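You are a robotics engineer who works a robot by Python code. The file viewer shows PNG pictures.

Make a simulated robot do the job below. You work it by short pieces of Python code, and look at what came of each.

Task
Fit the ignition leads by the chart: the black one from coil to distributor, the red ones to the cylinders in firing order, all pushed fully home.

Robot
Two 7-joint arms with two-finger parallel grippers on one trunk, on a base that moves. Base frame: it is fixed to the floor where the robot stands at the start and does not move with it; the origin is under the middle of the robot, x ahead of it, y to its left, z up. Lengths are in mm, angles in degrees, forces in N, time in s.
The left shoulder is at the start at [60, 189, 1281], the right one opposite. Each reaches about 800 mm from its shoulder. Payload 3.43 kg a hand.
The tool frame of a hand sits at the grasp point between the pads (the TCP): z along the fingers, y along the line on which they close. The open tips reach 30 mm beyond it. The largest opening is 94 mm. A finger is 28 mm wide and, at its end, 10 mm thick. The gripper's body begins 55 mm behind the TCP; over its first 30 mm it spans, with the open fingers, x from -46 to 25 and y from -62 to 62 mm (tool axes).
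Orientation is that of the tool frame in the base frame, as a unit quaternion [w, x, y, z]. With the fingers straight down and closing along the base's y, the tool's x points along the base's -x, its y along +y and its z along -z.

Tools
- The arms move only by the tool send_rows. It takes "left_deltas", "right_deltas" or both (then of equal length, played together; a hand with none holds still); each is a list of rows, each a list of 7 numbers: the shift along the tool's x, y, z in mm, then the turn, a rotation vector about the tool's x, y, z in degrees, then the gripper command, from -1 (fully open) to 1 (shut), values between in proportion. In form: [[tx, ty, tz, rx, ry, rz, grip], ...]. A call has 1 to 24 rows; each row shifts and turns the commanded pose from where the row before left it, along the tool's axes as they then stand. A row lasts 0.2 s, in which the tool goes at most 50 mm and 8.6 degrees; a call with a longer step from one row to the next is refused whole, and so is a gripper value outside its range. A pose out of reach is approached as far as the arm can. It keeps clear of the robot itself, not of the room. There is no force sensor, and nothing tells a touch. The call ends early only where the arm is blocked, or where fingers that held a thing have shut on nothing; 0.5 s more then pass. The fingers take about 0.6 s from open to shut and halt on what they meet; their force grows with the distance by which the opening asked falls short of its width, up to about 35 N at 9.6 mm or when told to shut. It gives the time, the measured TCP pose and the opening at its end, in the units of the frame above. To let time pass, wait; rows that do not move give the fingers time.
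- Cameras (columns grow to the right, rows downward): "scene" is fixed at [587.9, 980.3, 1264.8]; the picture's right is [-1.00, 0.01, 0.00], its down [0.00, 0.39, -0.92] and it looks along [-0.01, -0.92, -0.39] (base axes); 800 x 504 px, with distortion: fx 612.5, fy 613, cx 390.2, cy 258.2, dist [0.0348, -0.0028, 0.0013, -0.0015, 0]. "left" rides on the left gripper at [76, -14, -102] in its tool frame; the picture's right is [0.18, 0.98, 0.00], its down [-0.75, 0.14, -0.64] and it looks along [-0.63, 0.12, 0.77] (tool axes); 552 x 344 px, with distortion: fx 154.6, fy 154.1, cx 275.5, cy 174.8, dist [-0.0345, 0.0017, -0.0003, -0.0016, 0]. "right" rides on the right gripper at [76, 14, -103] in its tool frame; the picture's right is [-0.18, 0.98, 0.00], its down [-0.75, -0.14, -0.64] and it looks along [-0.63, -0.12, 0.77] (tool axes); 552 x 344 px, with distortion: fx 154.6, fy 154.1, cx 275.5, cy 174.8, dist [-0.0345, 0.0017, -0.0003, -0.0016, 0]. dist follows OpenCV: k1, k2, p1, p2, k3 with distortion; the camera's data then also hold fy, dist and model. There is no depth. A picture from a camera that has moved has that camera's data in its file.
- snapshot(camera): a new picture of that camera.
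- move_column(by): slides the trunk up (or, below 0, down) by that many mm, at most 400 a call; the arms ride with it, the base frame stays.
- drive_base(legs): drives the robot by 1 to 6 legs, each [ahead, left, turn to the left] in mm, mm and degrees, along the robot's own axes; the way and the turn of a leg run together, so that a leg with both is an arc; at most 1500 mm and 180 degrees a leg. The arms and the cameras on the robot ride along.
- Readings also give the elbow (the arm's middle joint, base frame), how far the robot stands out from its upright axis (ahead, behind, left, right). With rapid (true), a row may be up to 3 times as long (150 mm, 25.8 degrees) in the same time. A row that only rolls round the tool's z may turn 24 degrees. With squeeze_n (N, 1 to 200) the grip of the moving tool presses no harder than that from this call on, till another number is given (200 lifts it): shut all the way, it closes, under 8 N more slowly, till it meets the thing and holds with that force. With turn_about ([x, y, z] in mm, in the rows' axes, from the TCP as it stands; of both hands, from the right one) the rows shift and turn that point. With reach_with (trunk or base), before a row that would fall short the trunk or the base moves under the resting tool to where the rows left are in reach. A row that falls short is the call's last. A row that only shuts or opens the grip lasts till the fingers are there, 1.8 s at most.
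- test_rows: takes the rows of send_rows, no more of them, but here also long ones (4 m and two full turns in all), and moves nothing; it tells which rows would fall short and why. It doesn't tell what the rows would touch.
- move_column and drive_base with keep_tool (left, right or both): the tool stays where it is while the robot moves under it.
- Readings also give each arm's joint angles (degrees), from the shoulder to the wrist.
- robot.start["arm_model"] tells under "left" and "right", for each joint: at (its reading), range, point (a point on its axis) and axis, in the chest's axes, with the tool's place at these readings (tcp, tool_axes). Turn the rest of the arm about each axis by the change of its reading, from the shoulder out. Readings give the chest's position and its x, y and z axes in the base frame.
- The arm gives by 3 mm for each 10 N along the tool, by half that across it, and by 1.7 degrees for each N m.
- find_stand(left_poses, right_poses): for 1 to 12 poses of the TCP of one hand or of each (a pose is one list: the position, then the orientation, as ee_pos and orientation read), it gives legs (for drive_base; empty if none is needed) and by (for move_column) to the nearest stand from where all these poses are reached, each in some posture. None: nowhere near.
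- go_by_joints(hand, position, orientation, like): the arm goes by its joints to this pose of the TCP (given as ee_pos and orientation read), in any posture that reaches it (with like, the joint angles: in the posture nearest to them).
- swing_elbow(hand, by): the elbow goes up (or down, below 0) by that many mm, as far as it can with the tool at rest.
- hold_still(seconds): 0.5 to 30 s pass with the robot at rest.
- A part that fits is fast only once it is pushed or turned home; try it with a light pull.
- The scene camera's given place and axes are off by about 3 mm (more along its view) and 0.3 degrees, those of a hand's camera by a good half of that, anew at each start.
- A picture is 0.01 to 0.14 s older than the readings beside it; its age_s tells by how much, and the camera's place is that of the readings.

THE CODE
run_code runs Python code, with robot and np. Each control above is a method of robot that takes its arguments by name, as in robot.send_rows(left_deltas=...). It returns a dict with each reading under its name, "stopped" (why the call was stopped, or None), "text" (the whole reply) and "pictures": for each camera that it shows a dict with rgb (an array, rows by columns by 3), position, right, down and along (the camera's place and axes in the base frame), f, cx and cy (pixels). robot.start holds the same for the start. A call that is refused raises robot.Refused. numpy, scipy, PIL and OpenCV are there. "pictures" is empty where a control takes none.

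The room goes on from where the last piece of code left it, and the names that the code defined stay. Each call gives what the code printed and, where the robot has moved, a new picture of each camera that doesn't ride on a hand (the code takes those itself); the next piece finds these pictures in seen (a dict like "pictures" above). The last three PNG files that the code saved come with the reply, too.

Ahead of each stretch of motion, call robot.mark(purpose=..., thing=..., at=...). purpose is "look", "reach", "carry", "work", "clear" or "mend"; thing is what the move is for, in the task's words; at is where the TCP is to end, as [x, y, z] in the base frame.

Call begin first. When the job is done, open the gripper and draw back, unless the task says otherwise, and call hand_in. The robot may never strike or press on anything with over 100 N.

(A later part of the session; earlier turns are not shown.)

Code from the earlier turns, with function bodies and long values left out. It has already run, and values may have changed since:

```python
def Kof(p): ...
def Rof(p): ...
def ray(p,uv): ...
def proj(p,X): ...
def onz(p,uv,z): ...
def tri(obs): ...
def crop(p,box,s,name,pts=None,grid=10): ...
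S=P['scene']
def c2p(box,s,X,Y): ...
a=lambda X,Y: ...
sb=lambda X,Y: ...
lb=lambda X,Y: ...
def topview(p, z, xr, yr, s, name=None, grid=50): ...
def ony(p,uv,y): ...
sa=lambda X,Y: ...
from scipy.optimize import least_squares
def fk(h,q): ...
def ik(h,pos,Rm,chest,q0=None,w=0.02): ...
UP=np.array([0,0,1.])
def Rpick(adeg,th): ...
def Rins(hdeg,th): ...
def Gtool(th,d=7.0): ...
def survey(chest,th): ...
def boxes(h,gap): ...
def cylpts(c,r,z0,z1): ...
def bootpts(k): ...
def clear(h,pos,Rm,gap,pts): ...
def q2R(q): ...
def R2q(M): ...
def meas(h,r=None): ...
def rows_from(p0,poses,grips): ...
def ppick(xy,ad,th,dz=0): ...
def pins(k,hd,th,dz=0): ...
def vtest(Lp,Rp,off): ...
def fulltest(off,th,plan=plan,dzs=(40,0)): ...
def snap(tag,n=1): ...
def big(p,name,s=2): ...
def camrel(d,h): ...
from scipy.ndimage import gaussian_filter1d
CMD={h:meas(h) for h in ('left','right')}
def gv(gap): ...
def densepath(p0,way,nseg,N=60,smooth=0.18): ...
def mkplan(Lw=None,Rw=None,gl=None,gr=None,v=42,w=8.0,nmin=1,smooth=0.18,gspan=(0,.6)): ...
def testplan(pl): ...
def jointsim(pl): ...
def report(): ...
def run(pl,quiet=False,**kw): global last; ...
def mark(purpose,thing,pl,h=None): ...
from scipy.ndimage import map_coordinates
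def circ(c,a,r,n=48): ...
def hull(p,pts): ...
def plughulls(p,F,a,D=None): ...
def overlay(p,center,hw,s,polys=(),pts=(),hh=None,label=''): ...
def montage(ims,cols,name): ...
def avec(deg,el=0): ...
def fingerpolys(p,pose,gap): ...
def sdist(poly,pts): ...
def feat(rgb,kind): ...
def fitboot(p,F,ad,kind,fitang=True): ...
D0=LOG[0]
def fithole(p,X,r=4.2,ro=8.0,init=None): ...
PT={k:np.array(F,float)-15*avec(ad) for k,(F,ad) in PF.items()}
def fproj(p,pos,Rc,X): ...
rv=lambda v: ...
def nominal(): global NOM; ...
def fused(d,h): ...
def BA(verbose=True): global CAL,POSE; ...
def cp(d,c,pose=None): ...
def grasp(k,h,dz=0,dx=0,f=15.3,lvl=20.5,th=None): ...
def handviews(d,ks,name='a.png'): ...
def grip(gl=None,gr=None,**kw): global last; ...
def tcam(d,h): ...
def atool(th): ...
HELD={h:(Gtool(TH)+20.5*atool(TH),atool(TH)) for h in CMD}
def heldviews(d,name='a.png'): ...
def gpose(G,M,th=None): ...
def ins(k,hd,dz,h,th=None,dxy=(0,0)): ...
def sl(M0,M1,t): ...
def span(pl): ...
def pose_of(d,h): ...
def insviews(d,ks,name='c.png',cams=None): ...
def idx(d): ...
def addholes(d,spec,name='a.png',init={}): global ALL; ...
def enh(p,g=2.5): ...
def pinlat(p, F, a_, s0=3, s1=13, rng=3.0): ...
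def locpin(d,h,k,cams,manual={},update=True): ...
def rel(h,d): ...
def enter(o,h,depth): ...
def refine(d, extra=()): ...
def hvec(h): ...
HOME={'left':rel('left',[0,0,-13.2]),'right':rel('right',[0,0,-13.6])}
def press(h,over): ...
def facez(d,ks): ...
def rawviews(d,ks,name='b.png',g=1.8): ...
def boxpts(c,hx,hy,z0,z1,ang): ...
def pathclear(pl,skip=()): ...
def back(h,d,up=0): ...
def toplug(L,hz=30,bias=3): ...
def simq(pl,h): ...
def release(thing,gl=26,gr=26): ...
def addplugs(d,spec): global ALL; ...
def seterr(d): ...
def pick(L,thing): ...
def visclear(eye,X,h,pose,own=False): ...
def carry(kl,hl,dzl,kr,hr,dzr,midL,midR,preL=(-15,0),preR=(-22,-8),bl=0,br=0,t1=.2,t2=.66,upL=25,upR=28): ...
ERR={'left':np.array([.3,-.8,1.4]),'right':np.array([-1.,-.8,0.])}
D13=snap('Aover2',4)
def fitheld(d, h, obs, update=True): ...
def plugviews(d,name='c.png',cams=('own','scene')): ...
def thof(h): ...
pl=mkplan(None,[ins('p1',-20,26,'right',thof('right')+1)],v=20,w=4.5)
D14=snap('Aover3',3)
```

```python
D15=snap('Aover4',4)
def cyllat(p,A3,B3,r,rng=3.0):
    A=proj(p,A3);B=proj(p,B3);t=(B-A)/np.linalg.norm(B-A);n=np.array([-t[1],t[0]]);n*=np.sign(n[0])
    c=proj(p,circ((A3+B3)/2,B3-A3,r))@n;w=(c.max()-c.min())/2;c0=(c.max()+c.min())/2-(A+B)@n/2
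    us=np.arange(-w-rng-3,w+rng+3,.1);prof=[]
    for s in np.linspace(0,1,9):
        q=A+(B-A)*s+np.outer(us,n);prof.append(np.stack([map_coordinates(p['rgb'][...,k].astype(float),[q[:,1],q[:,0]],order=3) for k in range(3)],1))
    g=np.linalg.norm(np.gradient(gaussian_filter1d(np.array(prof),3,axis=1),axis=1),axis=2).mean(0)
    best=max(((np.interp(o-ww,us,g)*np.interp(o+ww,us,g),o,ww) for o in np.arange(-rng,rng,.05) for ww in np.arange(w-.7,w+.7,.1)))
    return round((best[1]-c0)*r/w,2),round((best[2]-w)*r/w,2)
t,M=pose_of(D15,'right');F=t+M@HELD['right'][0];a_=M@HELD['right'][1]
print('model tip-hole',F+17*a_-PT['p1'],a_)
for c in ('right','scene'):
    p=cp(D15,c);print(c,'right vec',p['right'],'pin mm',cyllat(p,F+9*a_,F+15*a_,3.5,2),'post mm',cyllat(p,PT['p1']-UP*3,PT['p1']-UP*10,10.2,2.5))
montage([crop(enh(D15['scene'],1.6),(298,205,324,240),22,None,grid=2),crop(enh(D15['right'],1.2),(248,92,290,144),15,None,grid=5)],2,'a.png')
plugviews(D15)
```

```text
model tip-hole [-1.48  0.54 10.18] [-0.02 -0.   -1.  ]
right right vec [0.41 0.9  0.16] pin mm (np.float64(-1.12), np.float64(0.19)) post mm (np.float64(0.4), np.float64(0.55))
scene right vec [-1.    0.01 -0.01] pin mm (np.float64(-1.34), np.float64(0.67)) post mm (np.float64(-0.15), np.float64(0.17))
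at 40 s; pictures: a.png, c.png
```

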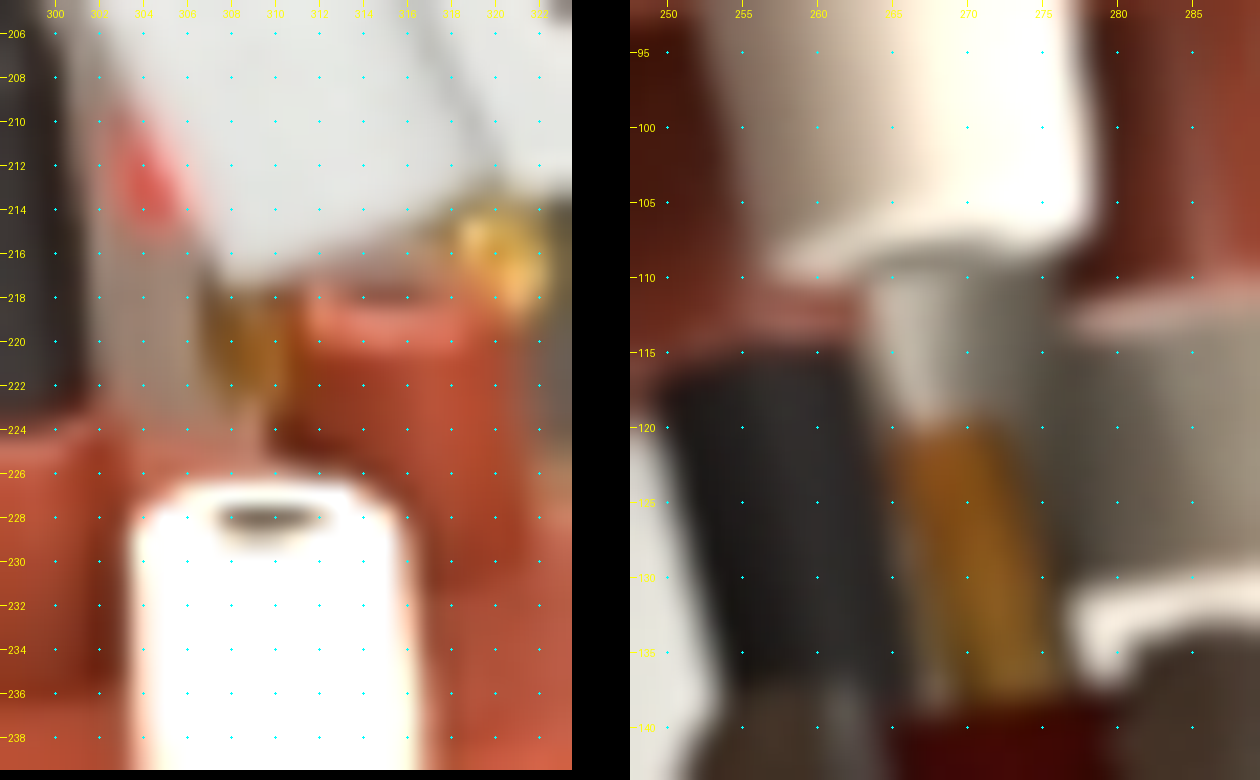

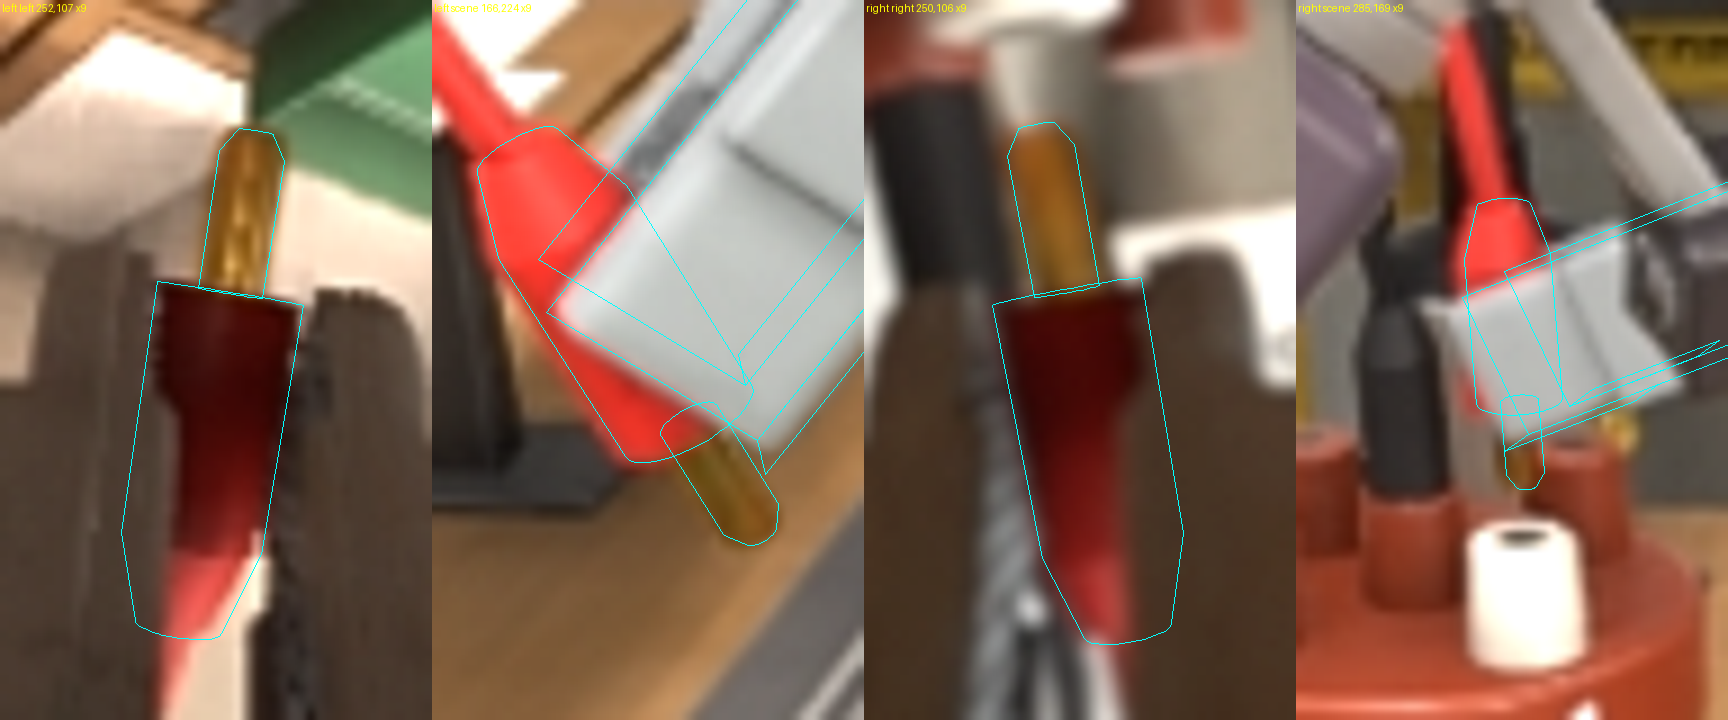

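```python
oR=np.array([.2,-.5,10.0])
pl=mkplan(None,enter(oR,'right',7),v=4.5,smooth=.1)
mark('work','red plug into the white post',pl);run(pl)
D16=snap('Aenter',3);facez(D16,{'right':'p1'})
plugviews(D16);rawviews(D16,{'right':'p1'},g=1.3)
```

```text
left pos [ 774.   388.4 1037.3] err [-0.36  0.77  0.89] rot [0.27 0.03 0.04] gap 15.7 q [1.4, 29.4, 67.9, 40.0, -85.3, 12.8, 98.8]
right pos [694.6   7.1 937.1] err [-0.62 -1.53  0.26] rot [-0.2  -0.06 -0.06] gap 15.7 q [-20.7, 43.7, 89.1, 24.1, -128.3, 49.2, 160.1]
t 41.7 chest [142.0, 141.0, 1279.2] stopped None
right face - socket [-1.17  0.34 10.45] actual-cmd [-0.91 -1.93  0.96]
at 42 s; pictures: scene, c.png, b.png
```

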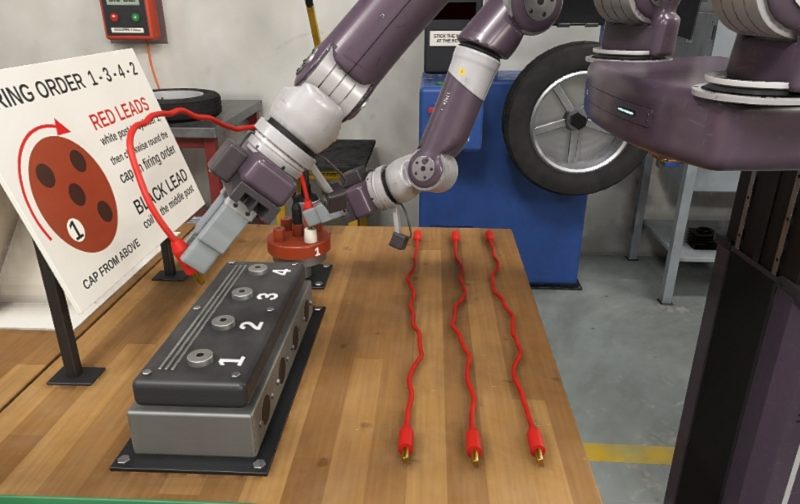

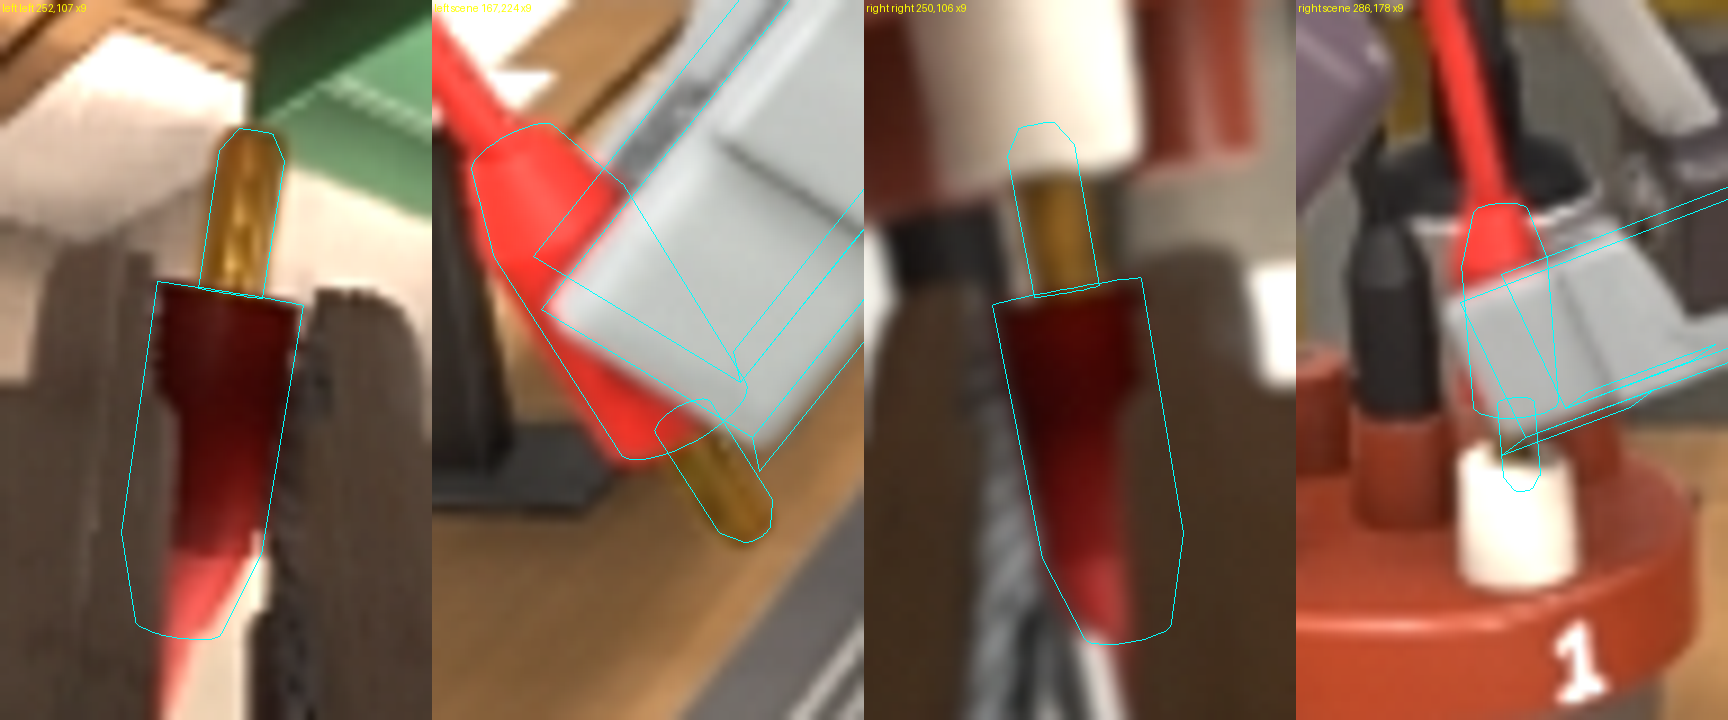

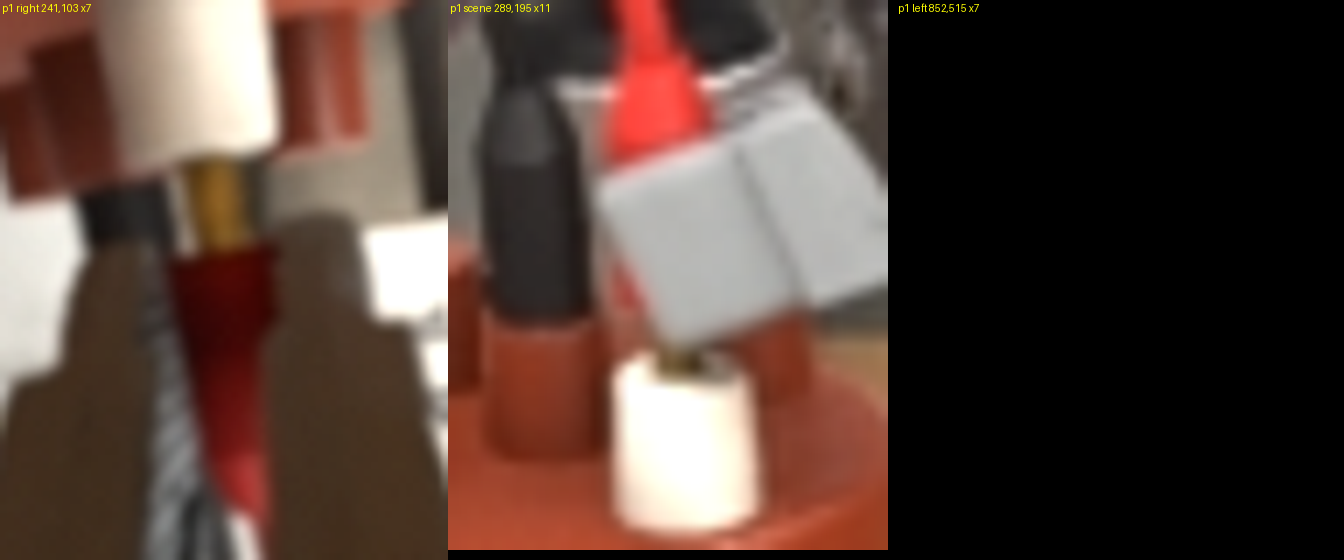

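```python
def repitch(h,dth,down,piv=(-10.5,0,27.)):
    p,M=CMD[h];piv=np.array(piv);W=p+M@piv-UP*down;ax=np.cross(UP,hvec(h));out=[(p-UP*down,M)]
    for f in (1/3,2/3,1):
        M1=rv(ax*dth*f)@M;out.append((W-M1@piv,M1))
    return out
def heldpivot(h,dth,piv=(-10.5,0,27.)):
    piv=np.array(piv);Q=rv([0,-dth,0]);HELD[h]=(piv+Q@(HELD[h][0]-piv),Q@HELD[h][1])
pl=mkplan(None,repitch('right',18,4.5),v=5,w=3.5,smooth=.1);print(testplan(pl));run(pl)
heldpivot('right',18);print(thof('right'))
D17=snap('Apitch',3);facez(D17,{'right':'p1'})
plugviews(D17);rawviews(D17,{'right':'p1'},g=1.3)
```

```text
(8, 'every row is in reach')
left pos [ 774.5  388.3 1037.1] err [0.14 0.67 0.69] rot [0.27 0.03 0.04] gap 15.7 q [1.4, 29.3, 68.0, 40.0, -85.3, 12.8, 98.9]
right pos [699.2   5.8 941.9] err [ 2.1  -2.14  0.72] rot [-0.03 -0.27  0.03] gap 15.7 q [-16.6, 34.5, 82.6, 35.8, -116.6, 29.3, 146.5]
t 43.6 chest [142.9, 140.9, 1279.2] stopped None
41.97791513024024
right face - socket [ 1.69 -0.28  5.74] actual-cmd [ 1.82 -2.7   0.73]
at 44 s; pictures: scene, c.png, b.png
```

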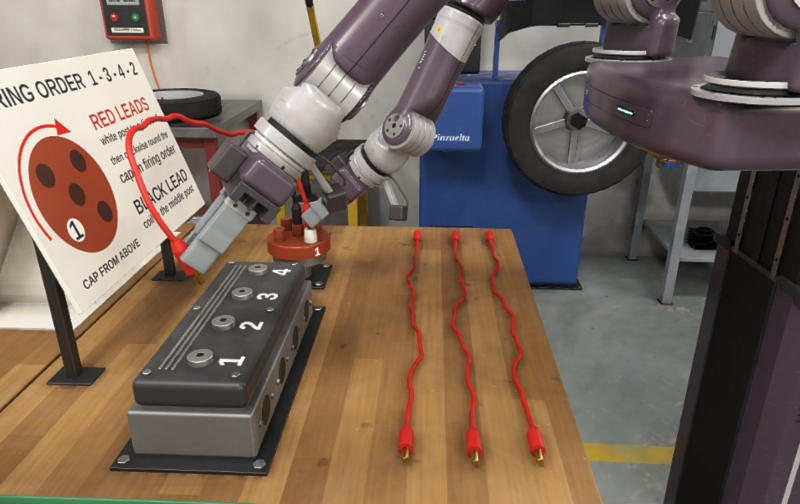

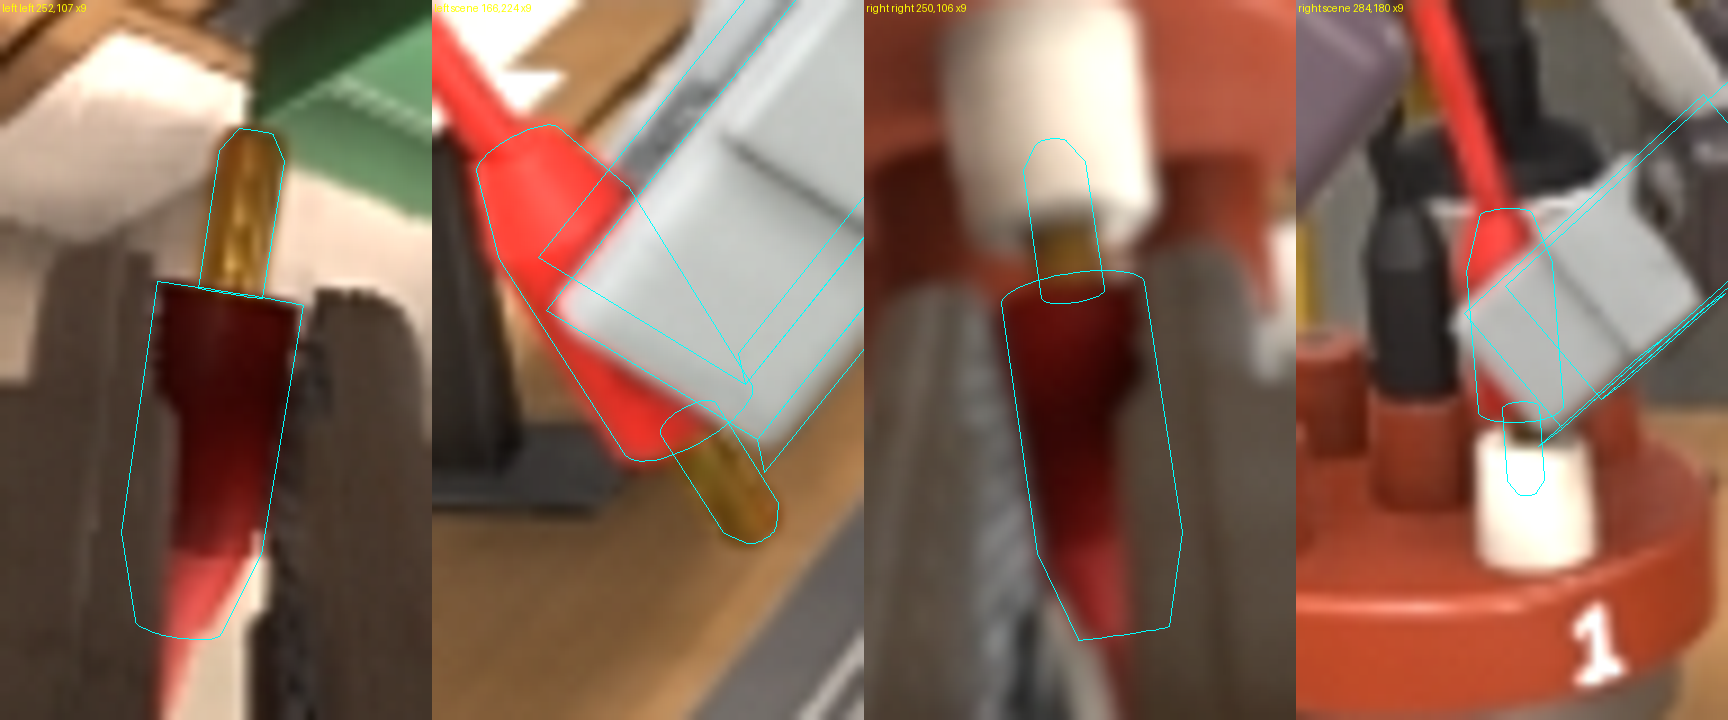

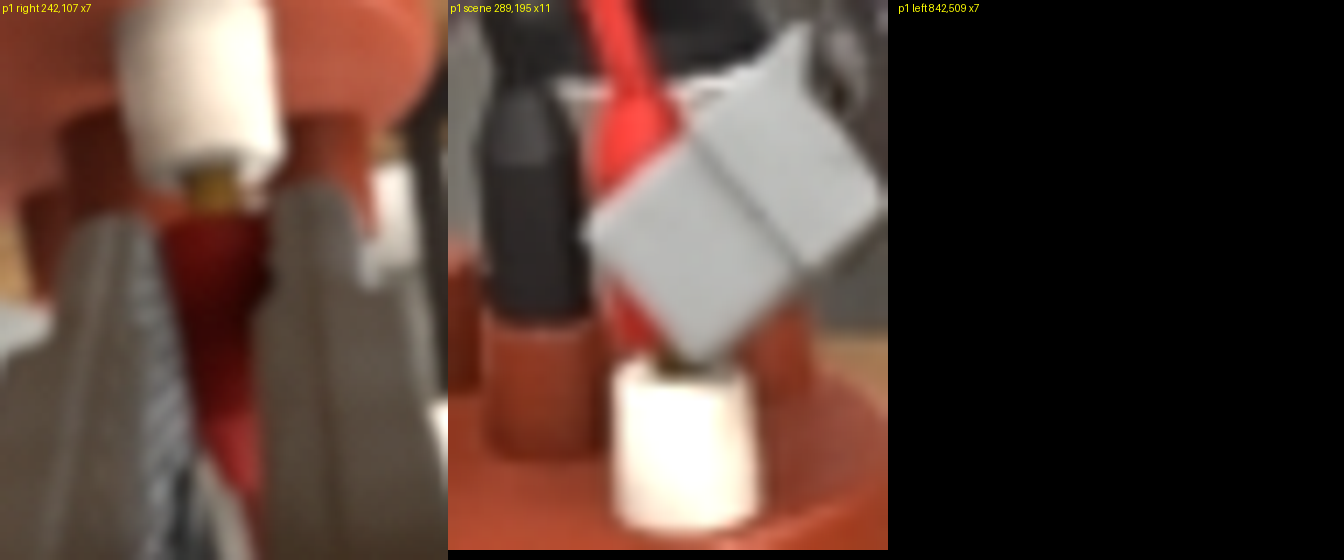

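```python
HOME['right']=rel('right',-UP*5.7-hvec('right')*1.0)
pl=mkplan(None,[rel('right',-UP*1.5-hvec('right')*2.5),(HOME['right'][0]-UP*8.5+hvec('right')*.5,HOME['right'][1])],v=4.5,smooth=.1);run(pl)
D18=snap('Apress',3);facez(D18,{'right':'p1'})
plugviews(D18);rawviews(D18,{'right':'p1'},g=1.3)
```

```text
left pos [ 772.6  389.  1037.6] err [-1.76  1.37  1.19] rot [ 0.19 -0.09 -0.01] gap 15.7 q [1.4, 29.9, 67.4, 40.0, -85.1, 12.8, 98.7]
right pos [696.1   7.2 935.1] err [-0.53 -0.92  8.12] rot [-0.34 -1.1  -0.16] gap 15.7 q [-17.0, 37.2, 82.5, 33.6, -117.1, 30.4, 147.5]
t 45.0 chest [139.8, 139.4, 1278.4] stopped None
right face - socket [-0.57  0.4  -0.46] actual-cmd [-0.41 -1.89  8.29]
at 45 s; pictures: scene, c.png, b.png
```

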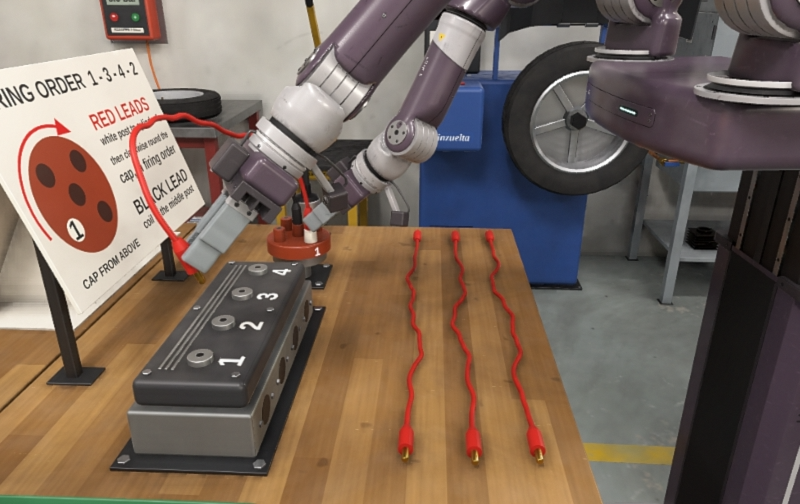

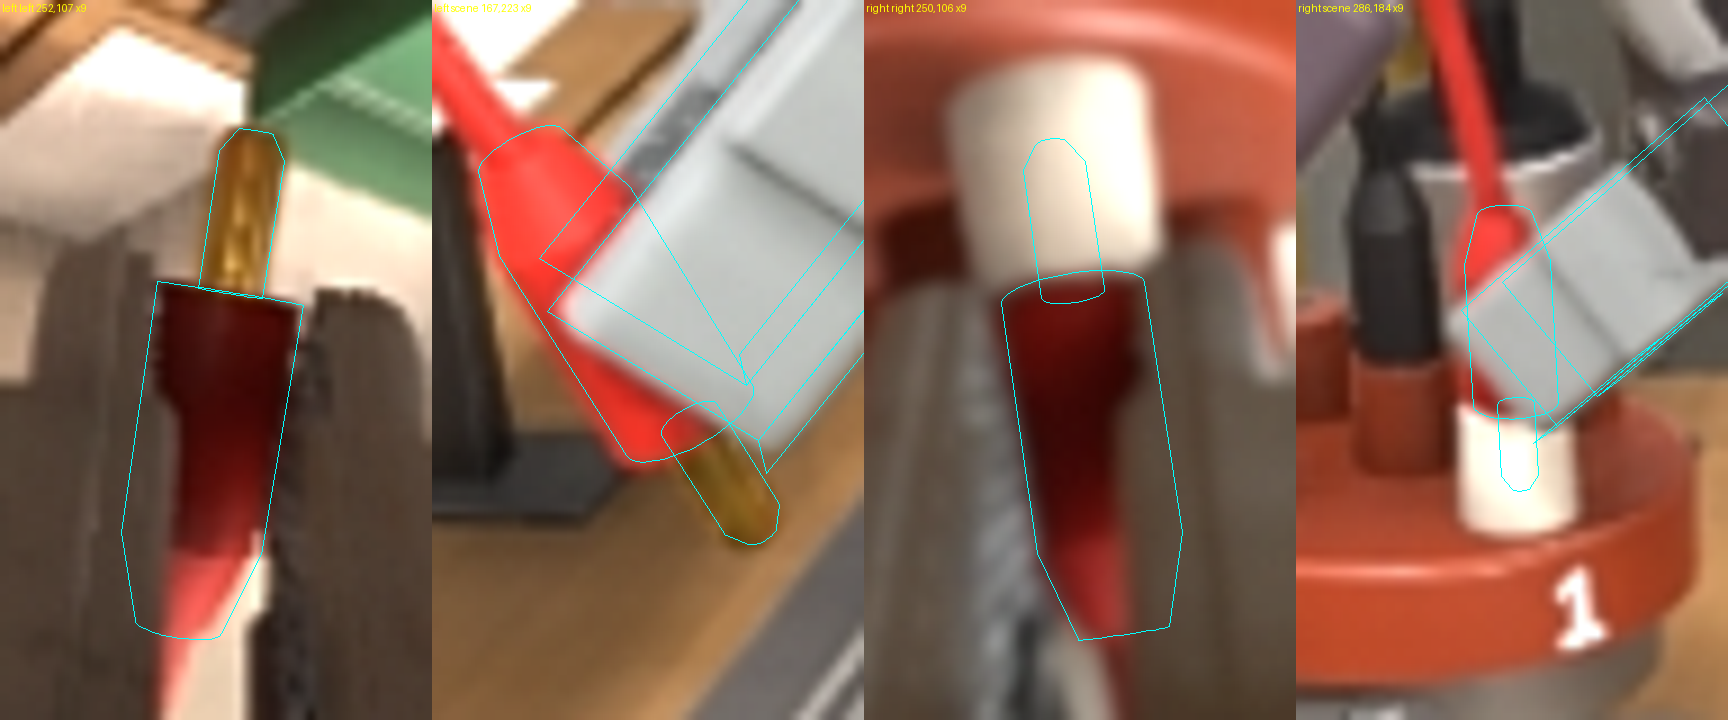

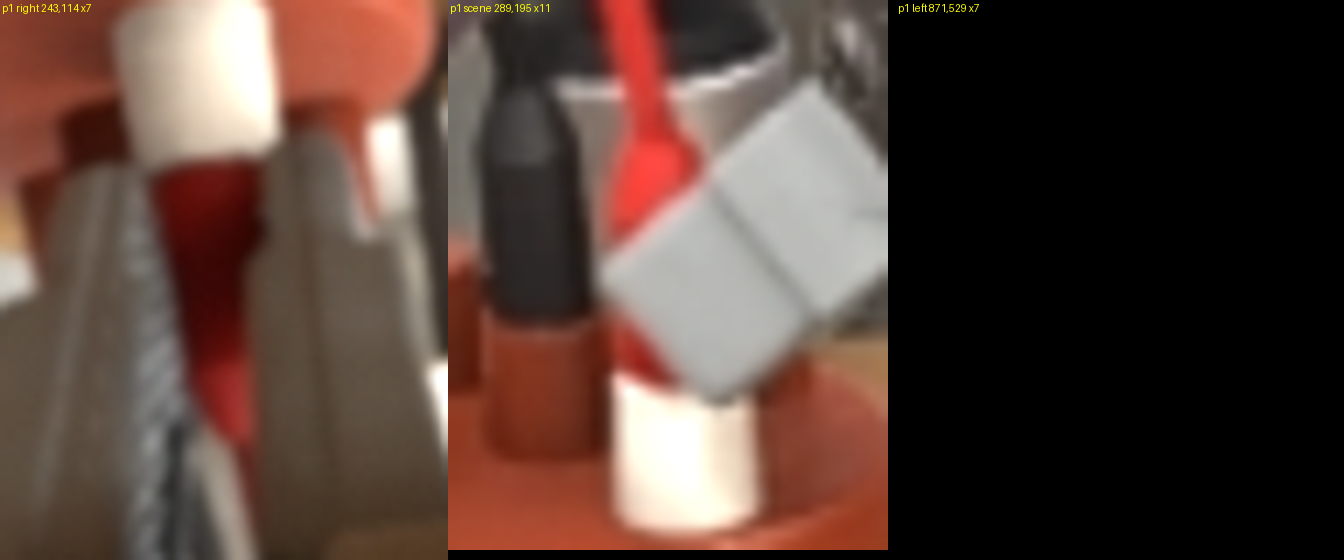

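```python
pl=mkplan(None,[rel('right',UP*9.9)],v=7);run(pl,quiet=True)
pl=mkplan([ins('c1',24,27,'left',thof('left')+.5)],None,v=22,w=4.5);t=testplan(pl);print(t);assert t[1].startswith('every')
mark('carry','red plug to cylinder 1',pl);run(pl)
D19=snap('Aleft',3);facez(D19,{'left':'c1','right':'p1'})
plugviews(D19);rawviews(D19,{'left':'c1','right':'p1'},g=1.3)
```

```text
(7, 'every row is in reach')
left pos [772.2 384.1 953.8] err [0.21 0.85 0.82] rot [ 0.08  0.01 -0.14] gap 15.6 q [-2.8, 51.2, 86.8, 3.1, -131.2, 32.4, 148.3]
right pos [696.    5.  935.3] err [-0.63 -3.12 -1.58] rot [0.31 0.45 0.13] gap 15.7 q [-16.6, 35.0, 81.1, 37.5, -116.9, 28.9, 147.1]
t 47.9 chest [144.3, 140.7, 1276.1] stopped None
left face - socket [-0.85  0.52 27.38] actual-cmd [-0.63  0.8   1.04]
right face - socket [-1.15  0.29 -1.01] actual-cmd [-0.12 -2.47 -1.35]
at 48 s; pictures: scene, c.png, b.png
```

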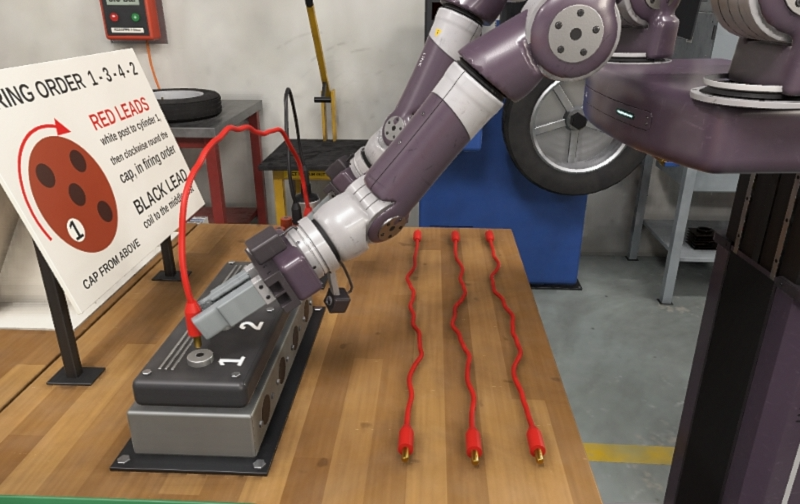

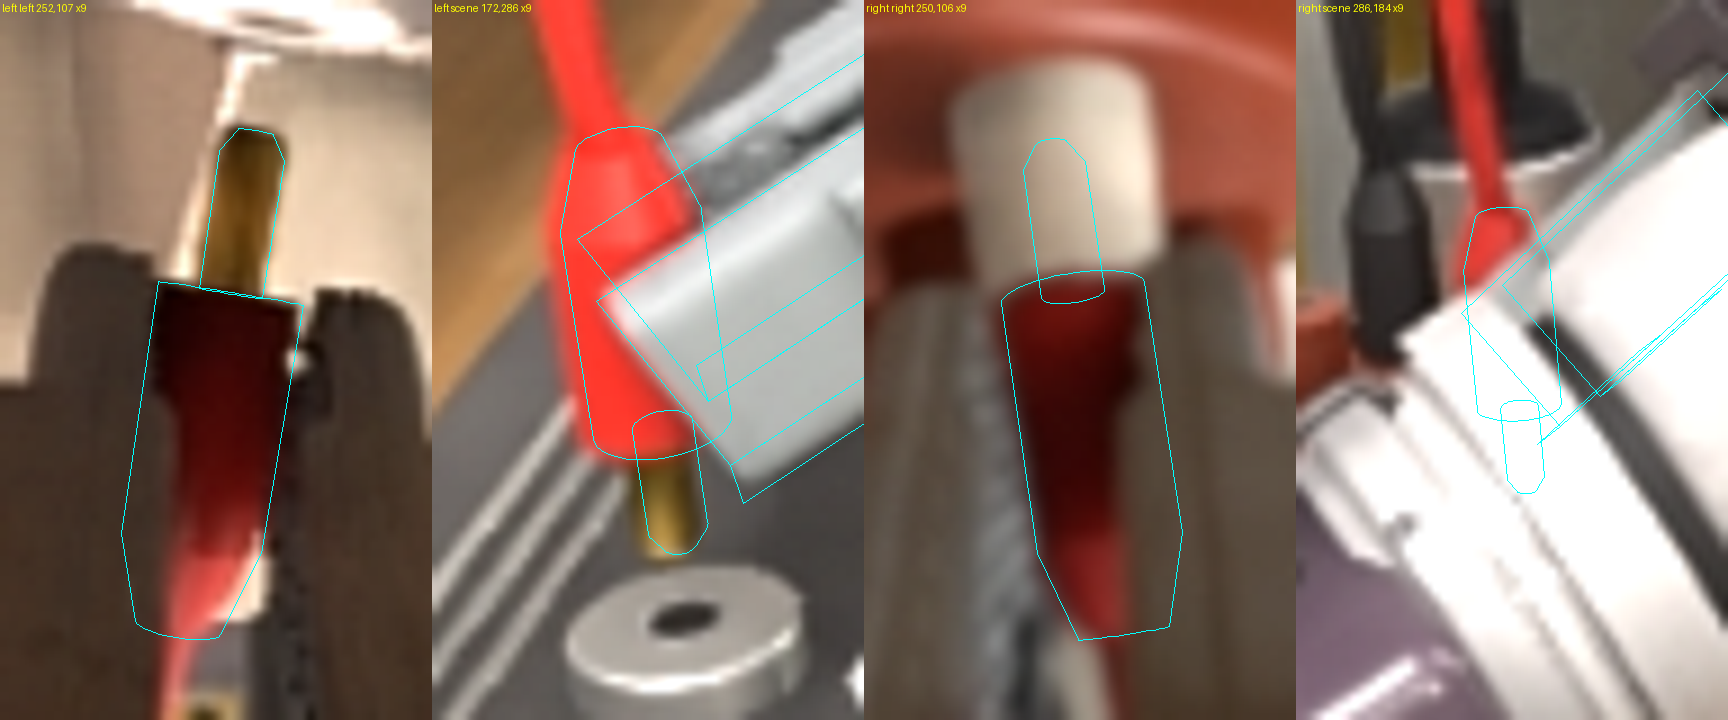

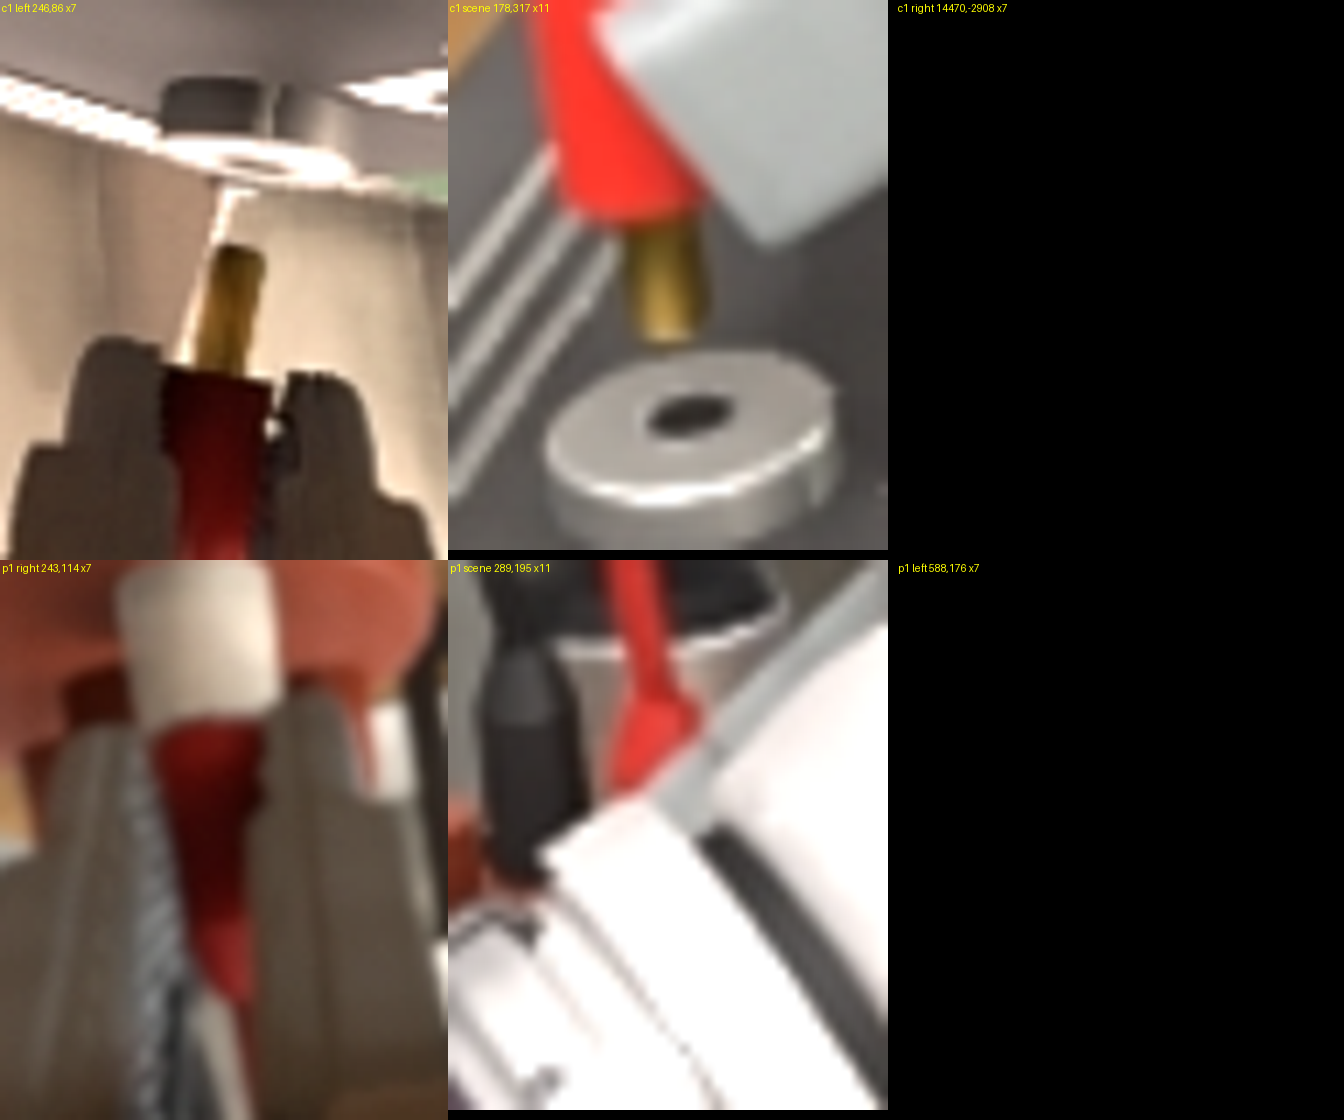

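```python
def aim(d,h,k,cams,s=(6,14),pin={},hole={}):
    t,M=pose_of(d,h);F=t+M@HELD[h][0];a_=M@HELD[h][1];o=F+17*a_-PT[k];A=[];b=[];ims=[]
    for c in cams:
        p=cp(d,c);v=PT[k]-p['position'];n=np.cross(v,UP);n/=np.linalg.norm(n);n*=np.sign((proj(p,PT[k]+n)-proj(p,PT[k]))[0])
        dp,dw=cyllat(p,F+s[0]*a_,F+s[1]*a_,3.5,2.5);dp=pin.get(c,dp)
        if c in hole: dh=hole[c]
        else:
            q=p if c!='scene' else cp(D0,'scene');e=fithole(q,PT[k],ro=7.5)-proj(q,PT[k]);J=np.array([proj(q,PT[k]+n)-proj(q,PT[k]),proj(q,PT[k]+UP)-proj(q,PT[k])]).T;dh,dz=np.linalg.solve(J,e);print('   hole dz',round(dz,2))
        print(f'  {c}: n {n[:2]} pin {dp} (dw {dw}) hole {dh:.2f}');A.append(n[:2]/.35);b.append((dp-dh)/.35)
        ims.append(overlay(enh(p,1.3),proj(p,PT[k]+UP*16),20,12,[plughulls(p,F+n*dp,a_)[1],proj(p,circ(PT[k]+n*dh,UP,4.3)),proj(p,circ(PT[k]+n*dh,UP,14 if k[0]=='c' else 9.7))],hh=28,label=f'{k} {c}'))
    x=np.linalg.lstsq(np.vstack([A,np.eye(2)/2.5]),np.r_[b,0,0],rcond=None)[0];o=o+np.r_[x,0];print(h,'tip - hole',o,'model corr',x);return o,ims
D20=snap('Aleft2',3)
oL,ims=aim(D20,'left','c1',('left','scene'));montage(ims,2,'a.png')
print(cyllat(cp(D20,'left'),PT['c1']-UP*4,PT['c1']-UP*8,14))
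```

```text
hole dz -0.62
  left: n [-0.48  0.88] pin -0.29 (dw 0.19) hole 0.72
   hole dz -0.19
  scene: n [-0.94 -0.34] pin -1.33 (dw 0.52) hole -0.02
left tip - hole [ 0.59 -0.06 10.38] model corr [ 1.48 -0.32]
(np.float64(-0.12), np.float64(-0.65))
at 48 s; pictures: a.png
```

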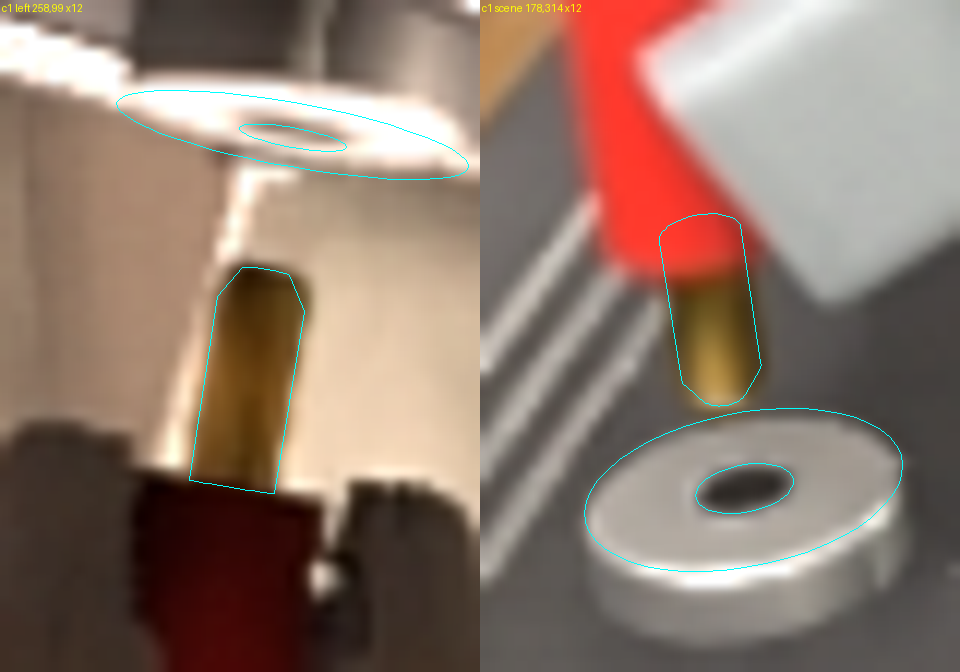

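```python
def defl(h): return meas(h)[0][2]-CMD[h][0][2]-ERR[h][2]
pl=mkplan(enter(oL,'left',7),None,v=4.5,smooth=.1)
mark('work','red plug into cylinder 1',pl);run(pl);print(defl('left'))
if defl('left')<2.5:
    pl=mkplan(repitch('left',21,4.5),None,v=5,w=3.5,smooth=.1);t=testplan(pl);print(t);assert t[1].startswith('every');run(pl);heldpivot('left',21)
D21=snap('Aleft3',3);facez(D21,{'left':'c1','right':'p1'})
plugviews(D21);rawviews(D21,{'left':'c1'},g=1.3)
```

```text
left pos [770.9 383.7 938.1] err [-0.5  0.4  2.5] rot [ 0.13 -0.24 -0.15] gap 15.6 q [-2.8, 55.9, 77.2, 13.5, -137.0, 36.5, 155.4]
right pos [695.9   5.  935.3] err [-0.73 -3.12 -1.58] rot [0.37 0.54 0.02] gap 15.7 q [-16.5, 36.1, 80.9, 36.7, -117.2, 28.9, 147.4]
t 49.4 chest [141.1, 139.0, 1279.0] stopped None
1.8274847164503853
(9, 'every row is in reach')
left pos [775.7 385.6 943.1] err [1.75 1.16 1.82] rot [ 0.34 -0.1   0.44] gap 15.7 q [-0.2, 51.1, 56.4, 38.3, -110.6, 17.9, 129.8]
right pos [696.    5.  935.3] err [-0.63 -3.12 -1.58] rot [0.21 0.47 0.09] gap 15.7 q [-16.6, 35.8, 81.1, 36.9, -117.1, 29.0, 147.4]
t 51.5 chest [144.1, 139.9, 1279.5] stopped None
left face - socket [1.36 1.25 6.67] actual-cmd [2.21 1.09 2.12]
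right face - socket [-1.13  0.26 -0.98] actual-cmd [-0.1  -2.47 -1.33]
at 52 s; pictures: scene, c.png, b.png
```

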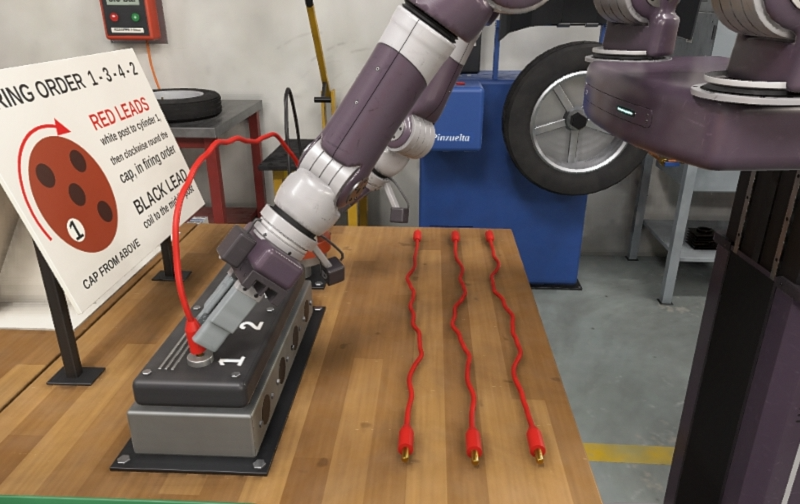

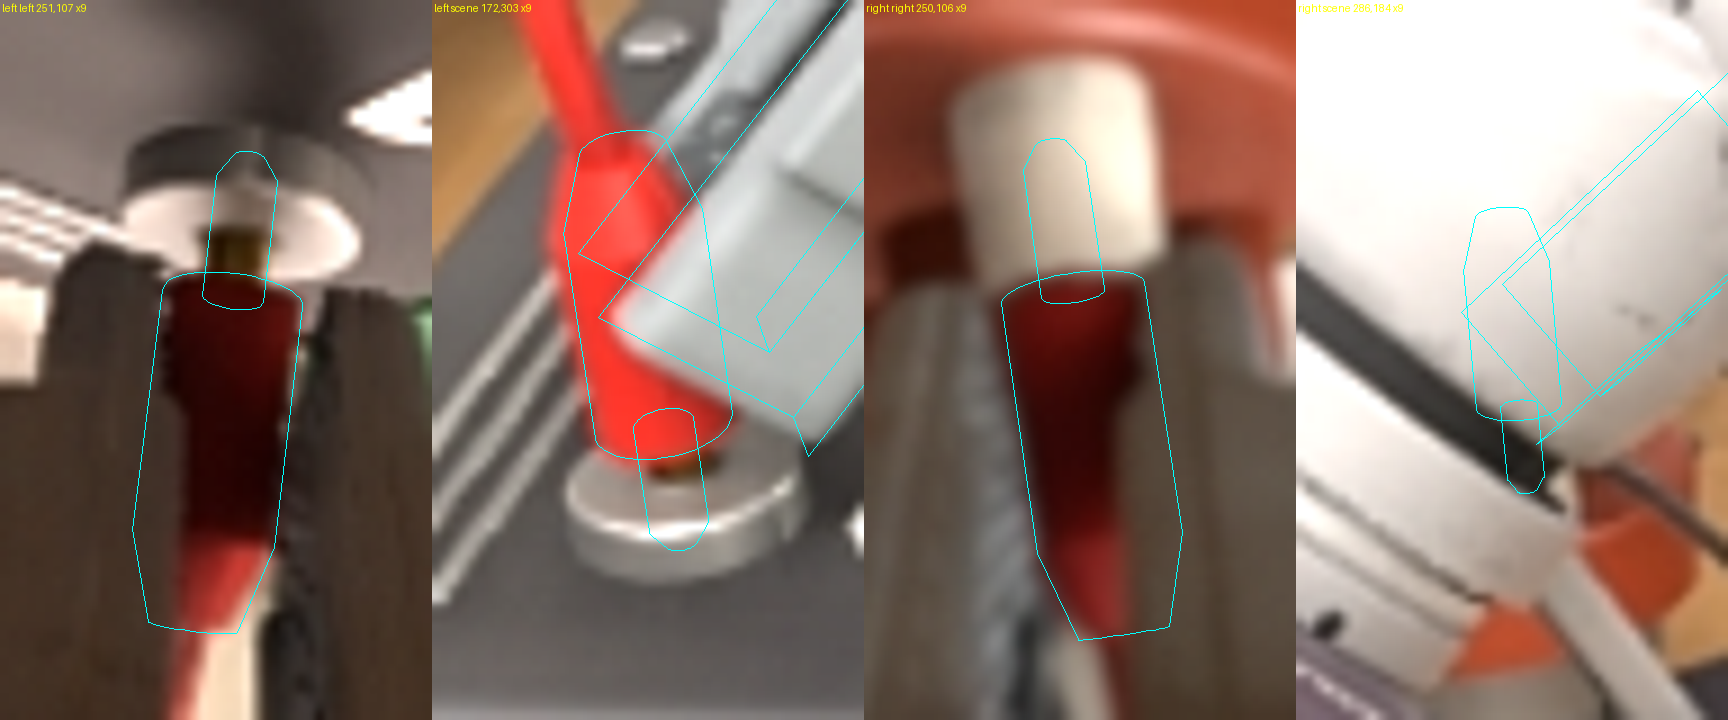

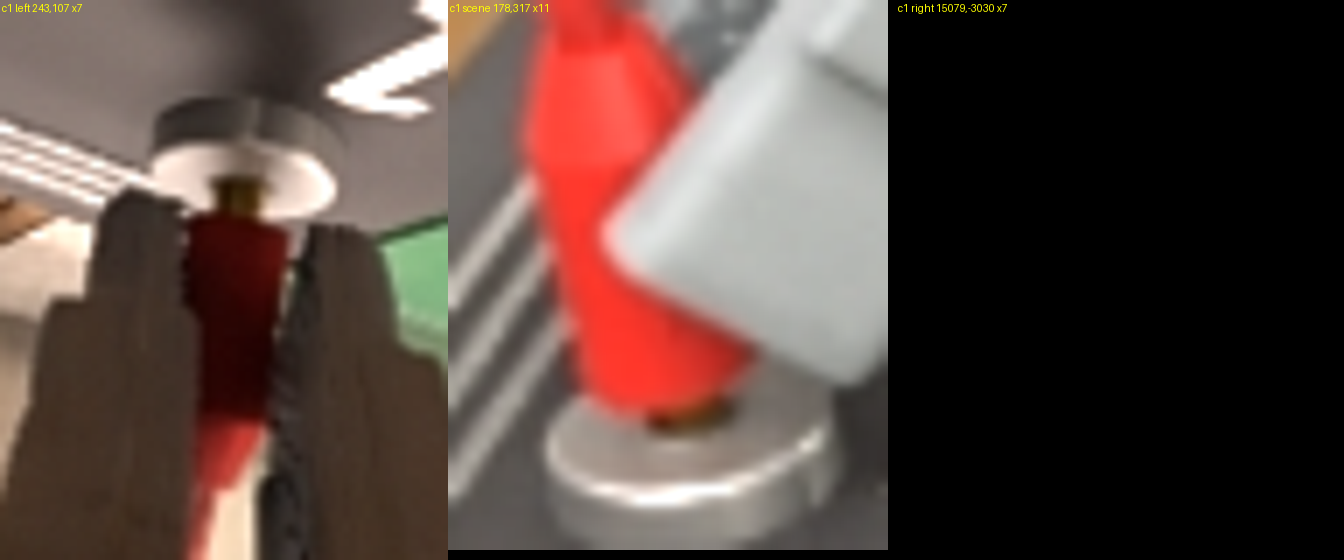

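```python
HOME['left']=rel('left',-UP*5.5-hvec('left')*1.0)
pl=mkplan([rel('left',-UP*1.5-hvec('left')*2.5),(HOME['left'][0]-UP*9+hvec('left')*.6,HOME['left'][1])],[rel('right',-UP*1.5),rel('right',-UP*3)],v=4.5,smooth=.1);run(pl)
D22=snap('Aleftpress',3);facez(D22,{'left':'c1','right':'p1'})
plugviews(D22);rawviews(D22,{'left':'c1'},g=1.3)
```

```text
left pos [773.9 385.6 935.9] err [0.32 1.33 9.12] rot [ 0.69 -1.03  0.38] gap 15.7 q [-0.4, 53.2, 57.2, 35.3, -111.6, 18.5, 130.8]
right pos [696.8   5.6 936. ] err [ 0.17 -2.52  2.12] rot [ 0.18 -0.31  0.12] gap 15.7 q [-16.6, 36.9, 80.9, 35.8, -117.6, 29.3, 147.8]
t 53.0 chest [138.3, 139.9, 1278.2] stopped None
left face - socket [-0.37  0.8  -0.46] actual-cmd [0.33 0.6  9.07]
right face - socket [-1.    0.53 -0.7 ] actual-cmd [-0.35 -2.16  1.65]
at 53 s; pictures: scene, c.png, b.png
```

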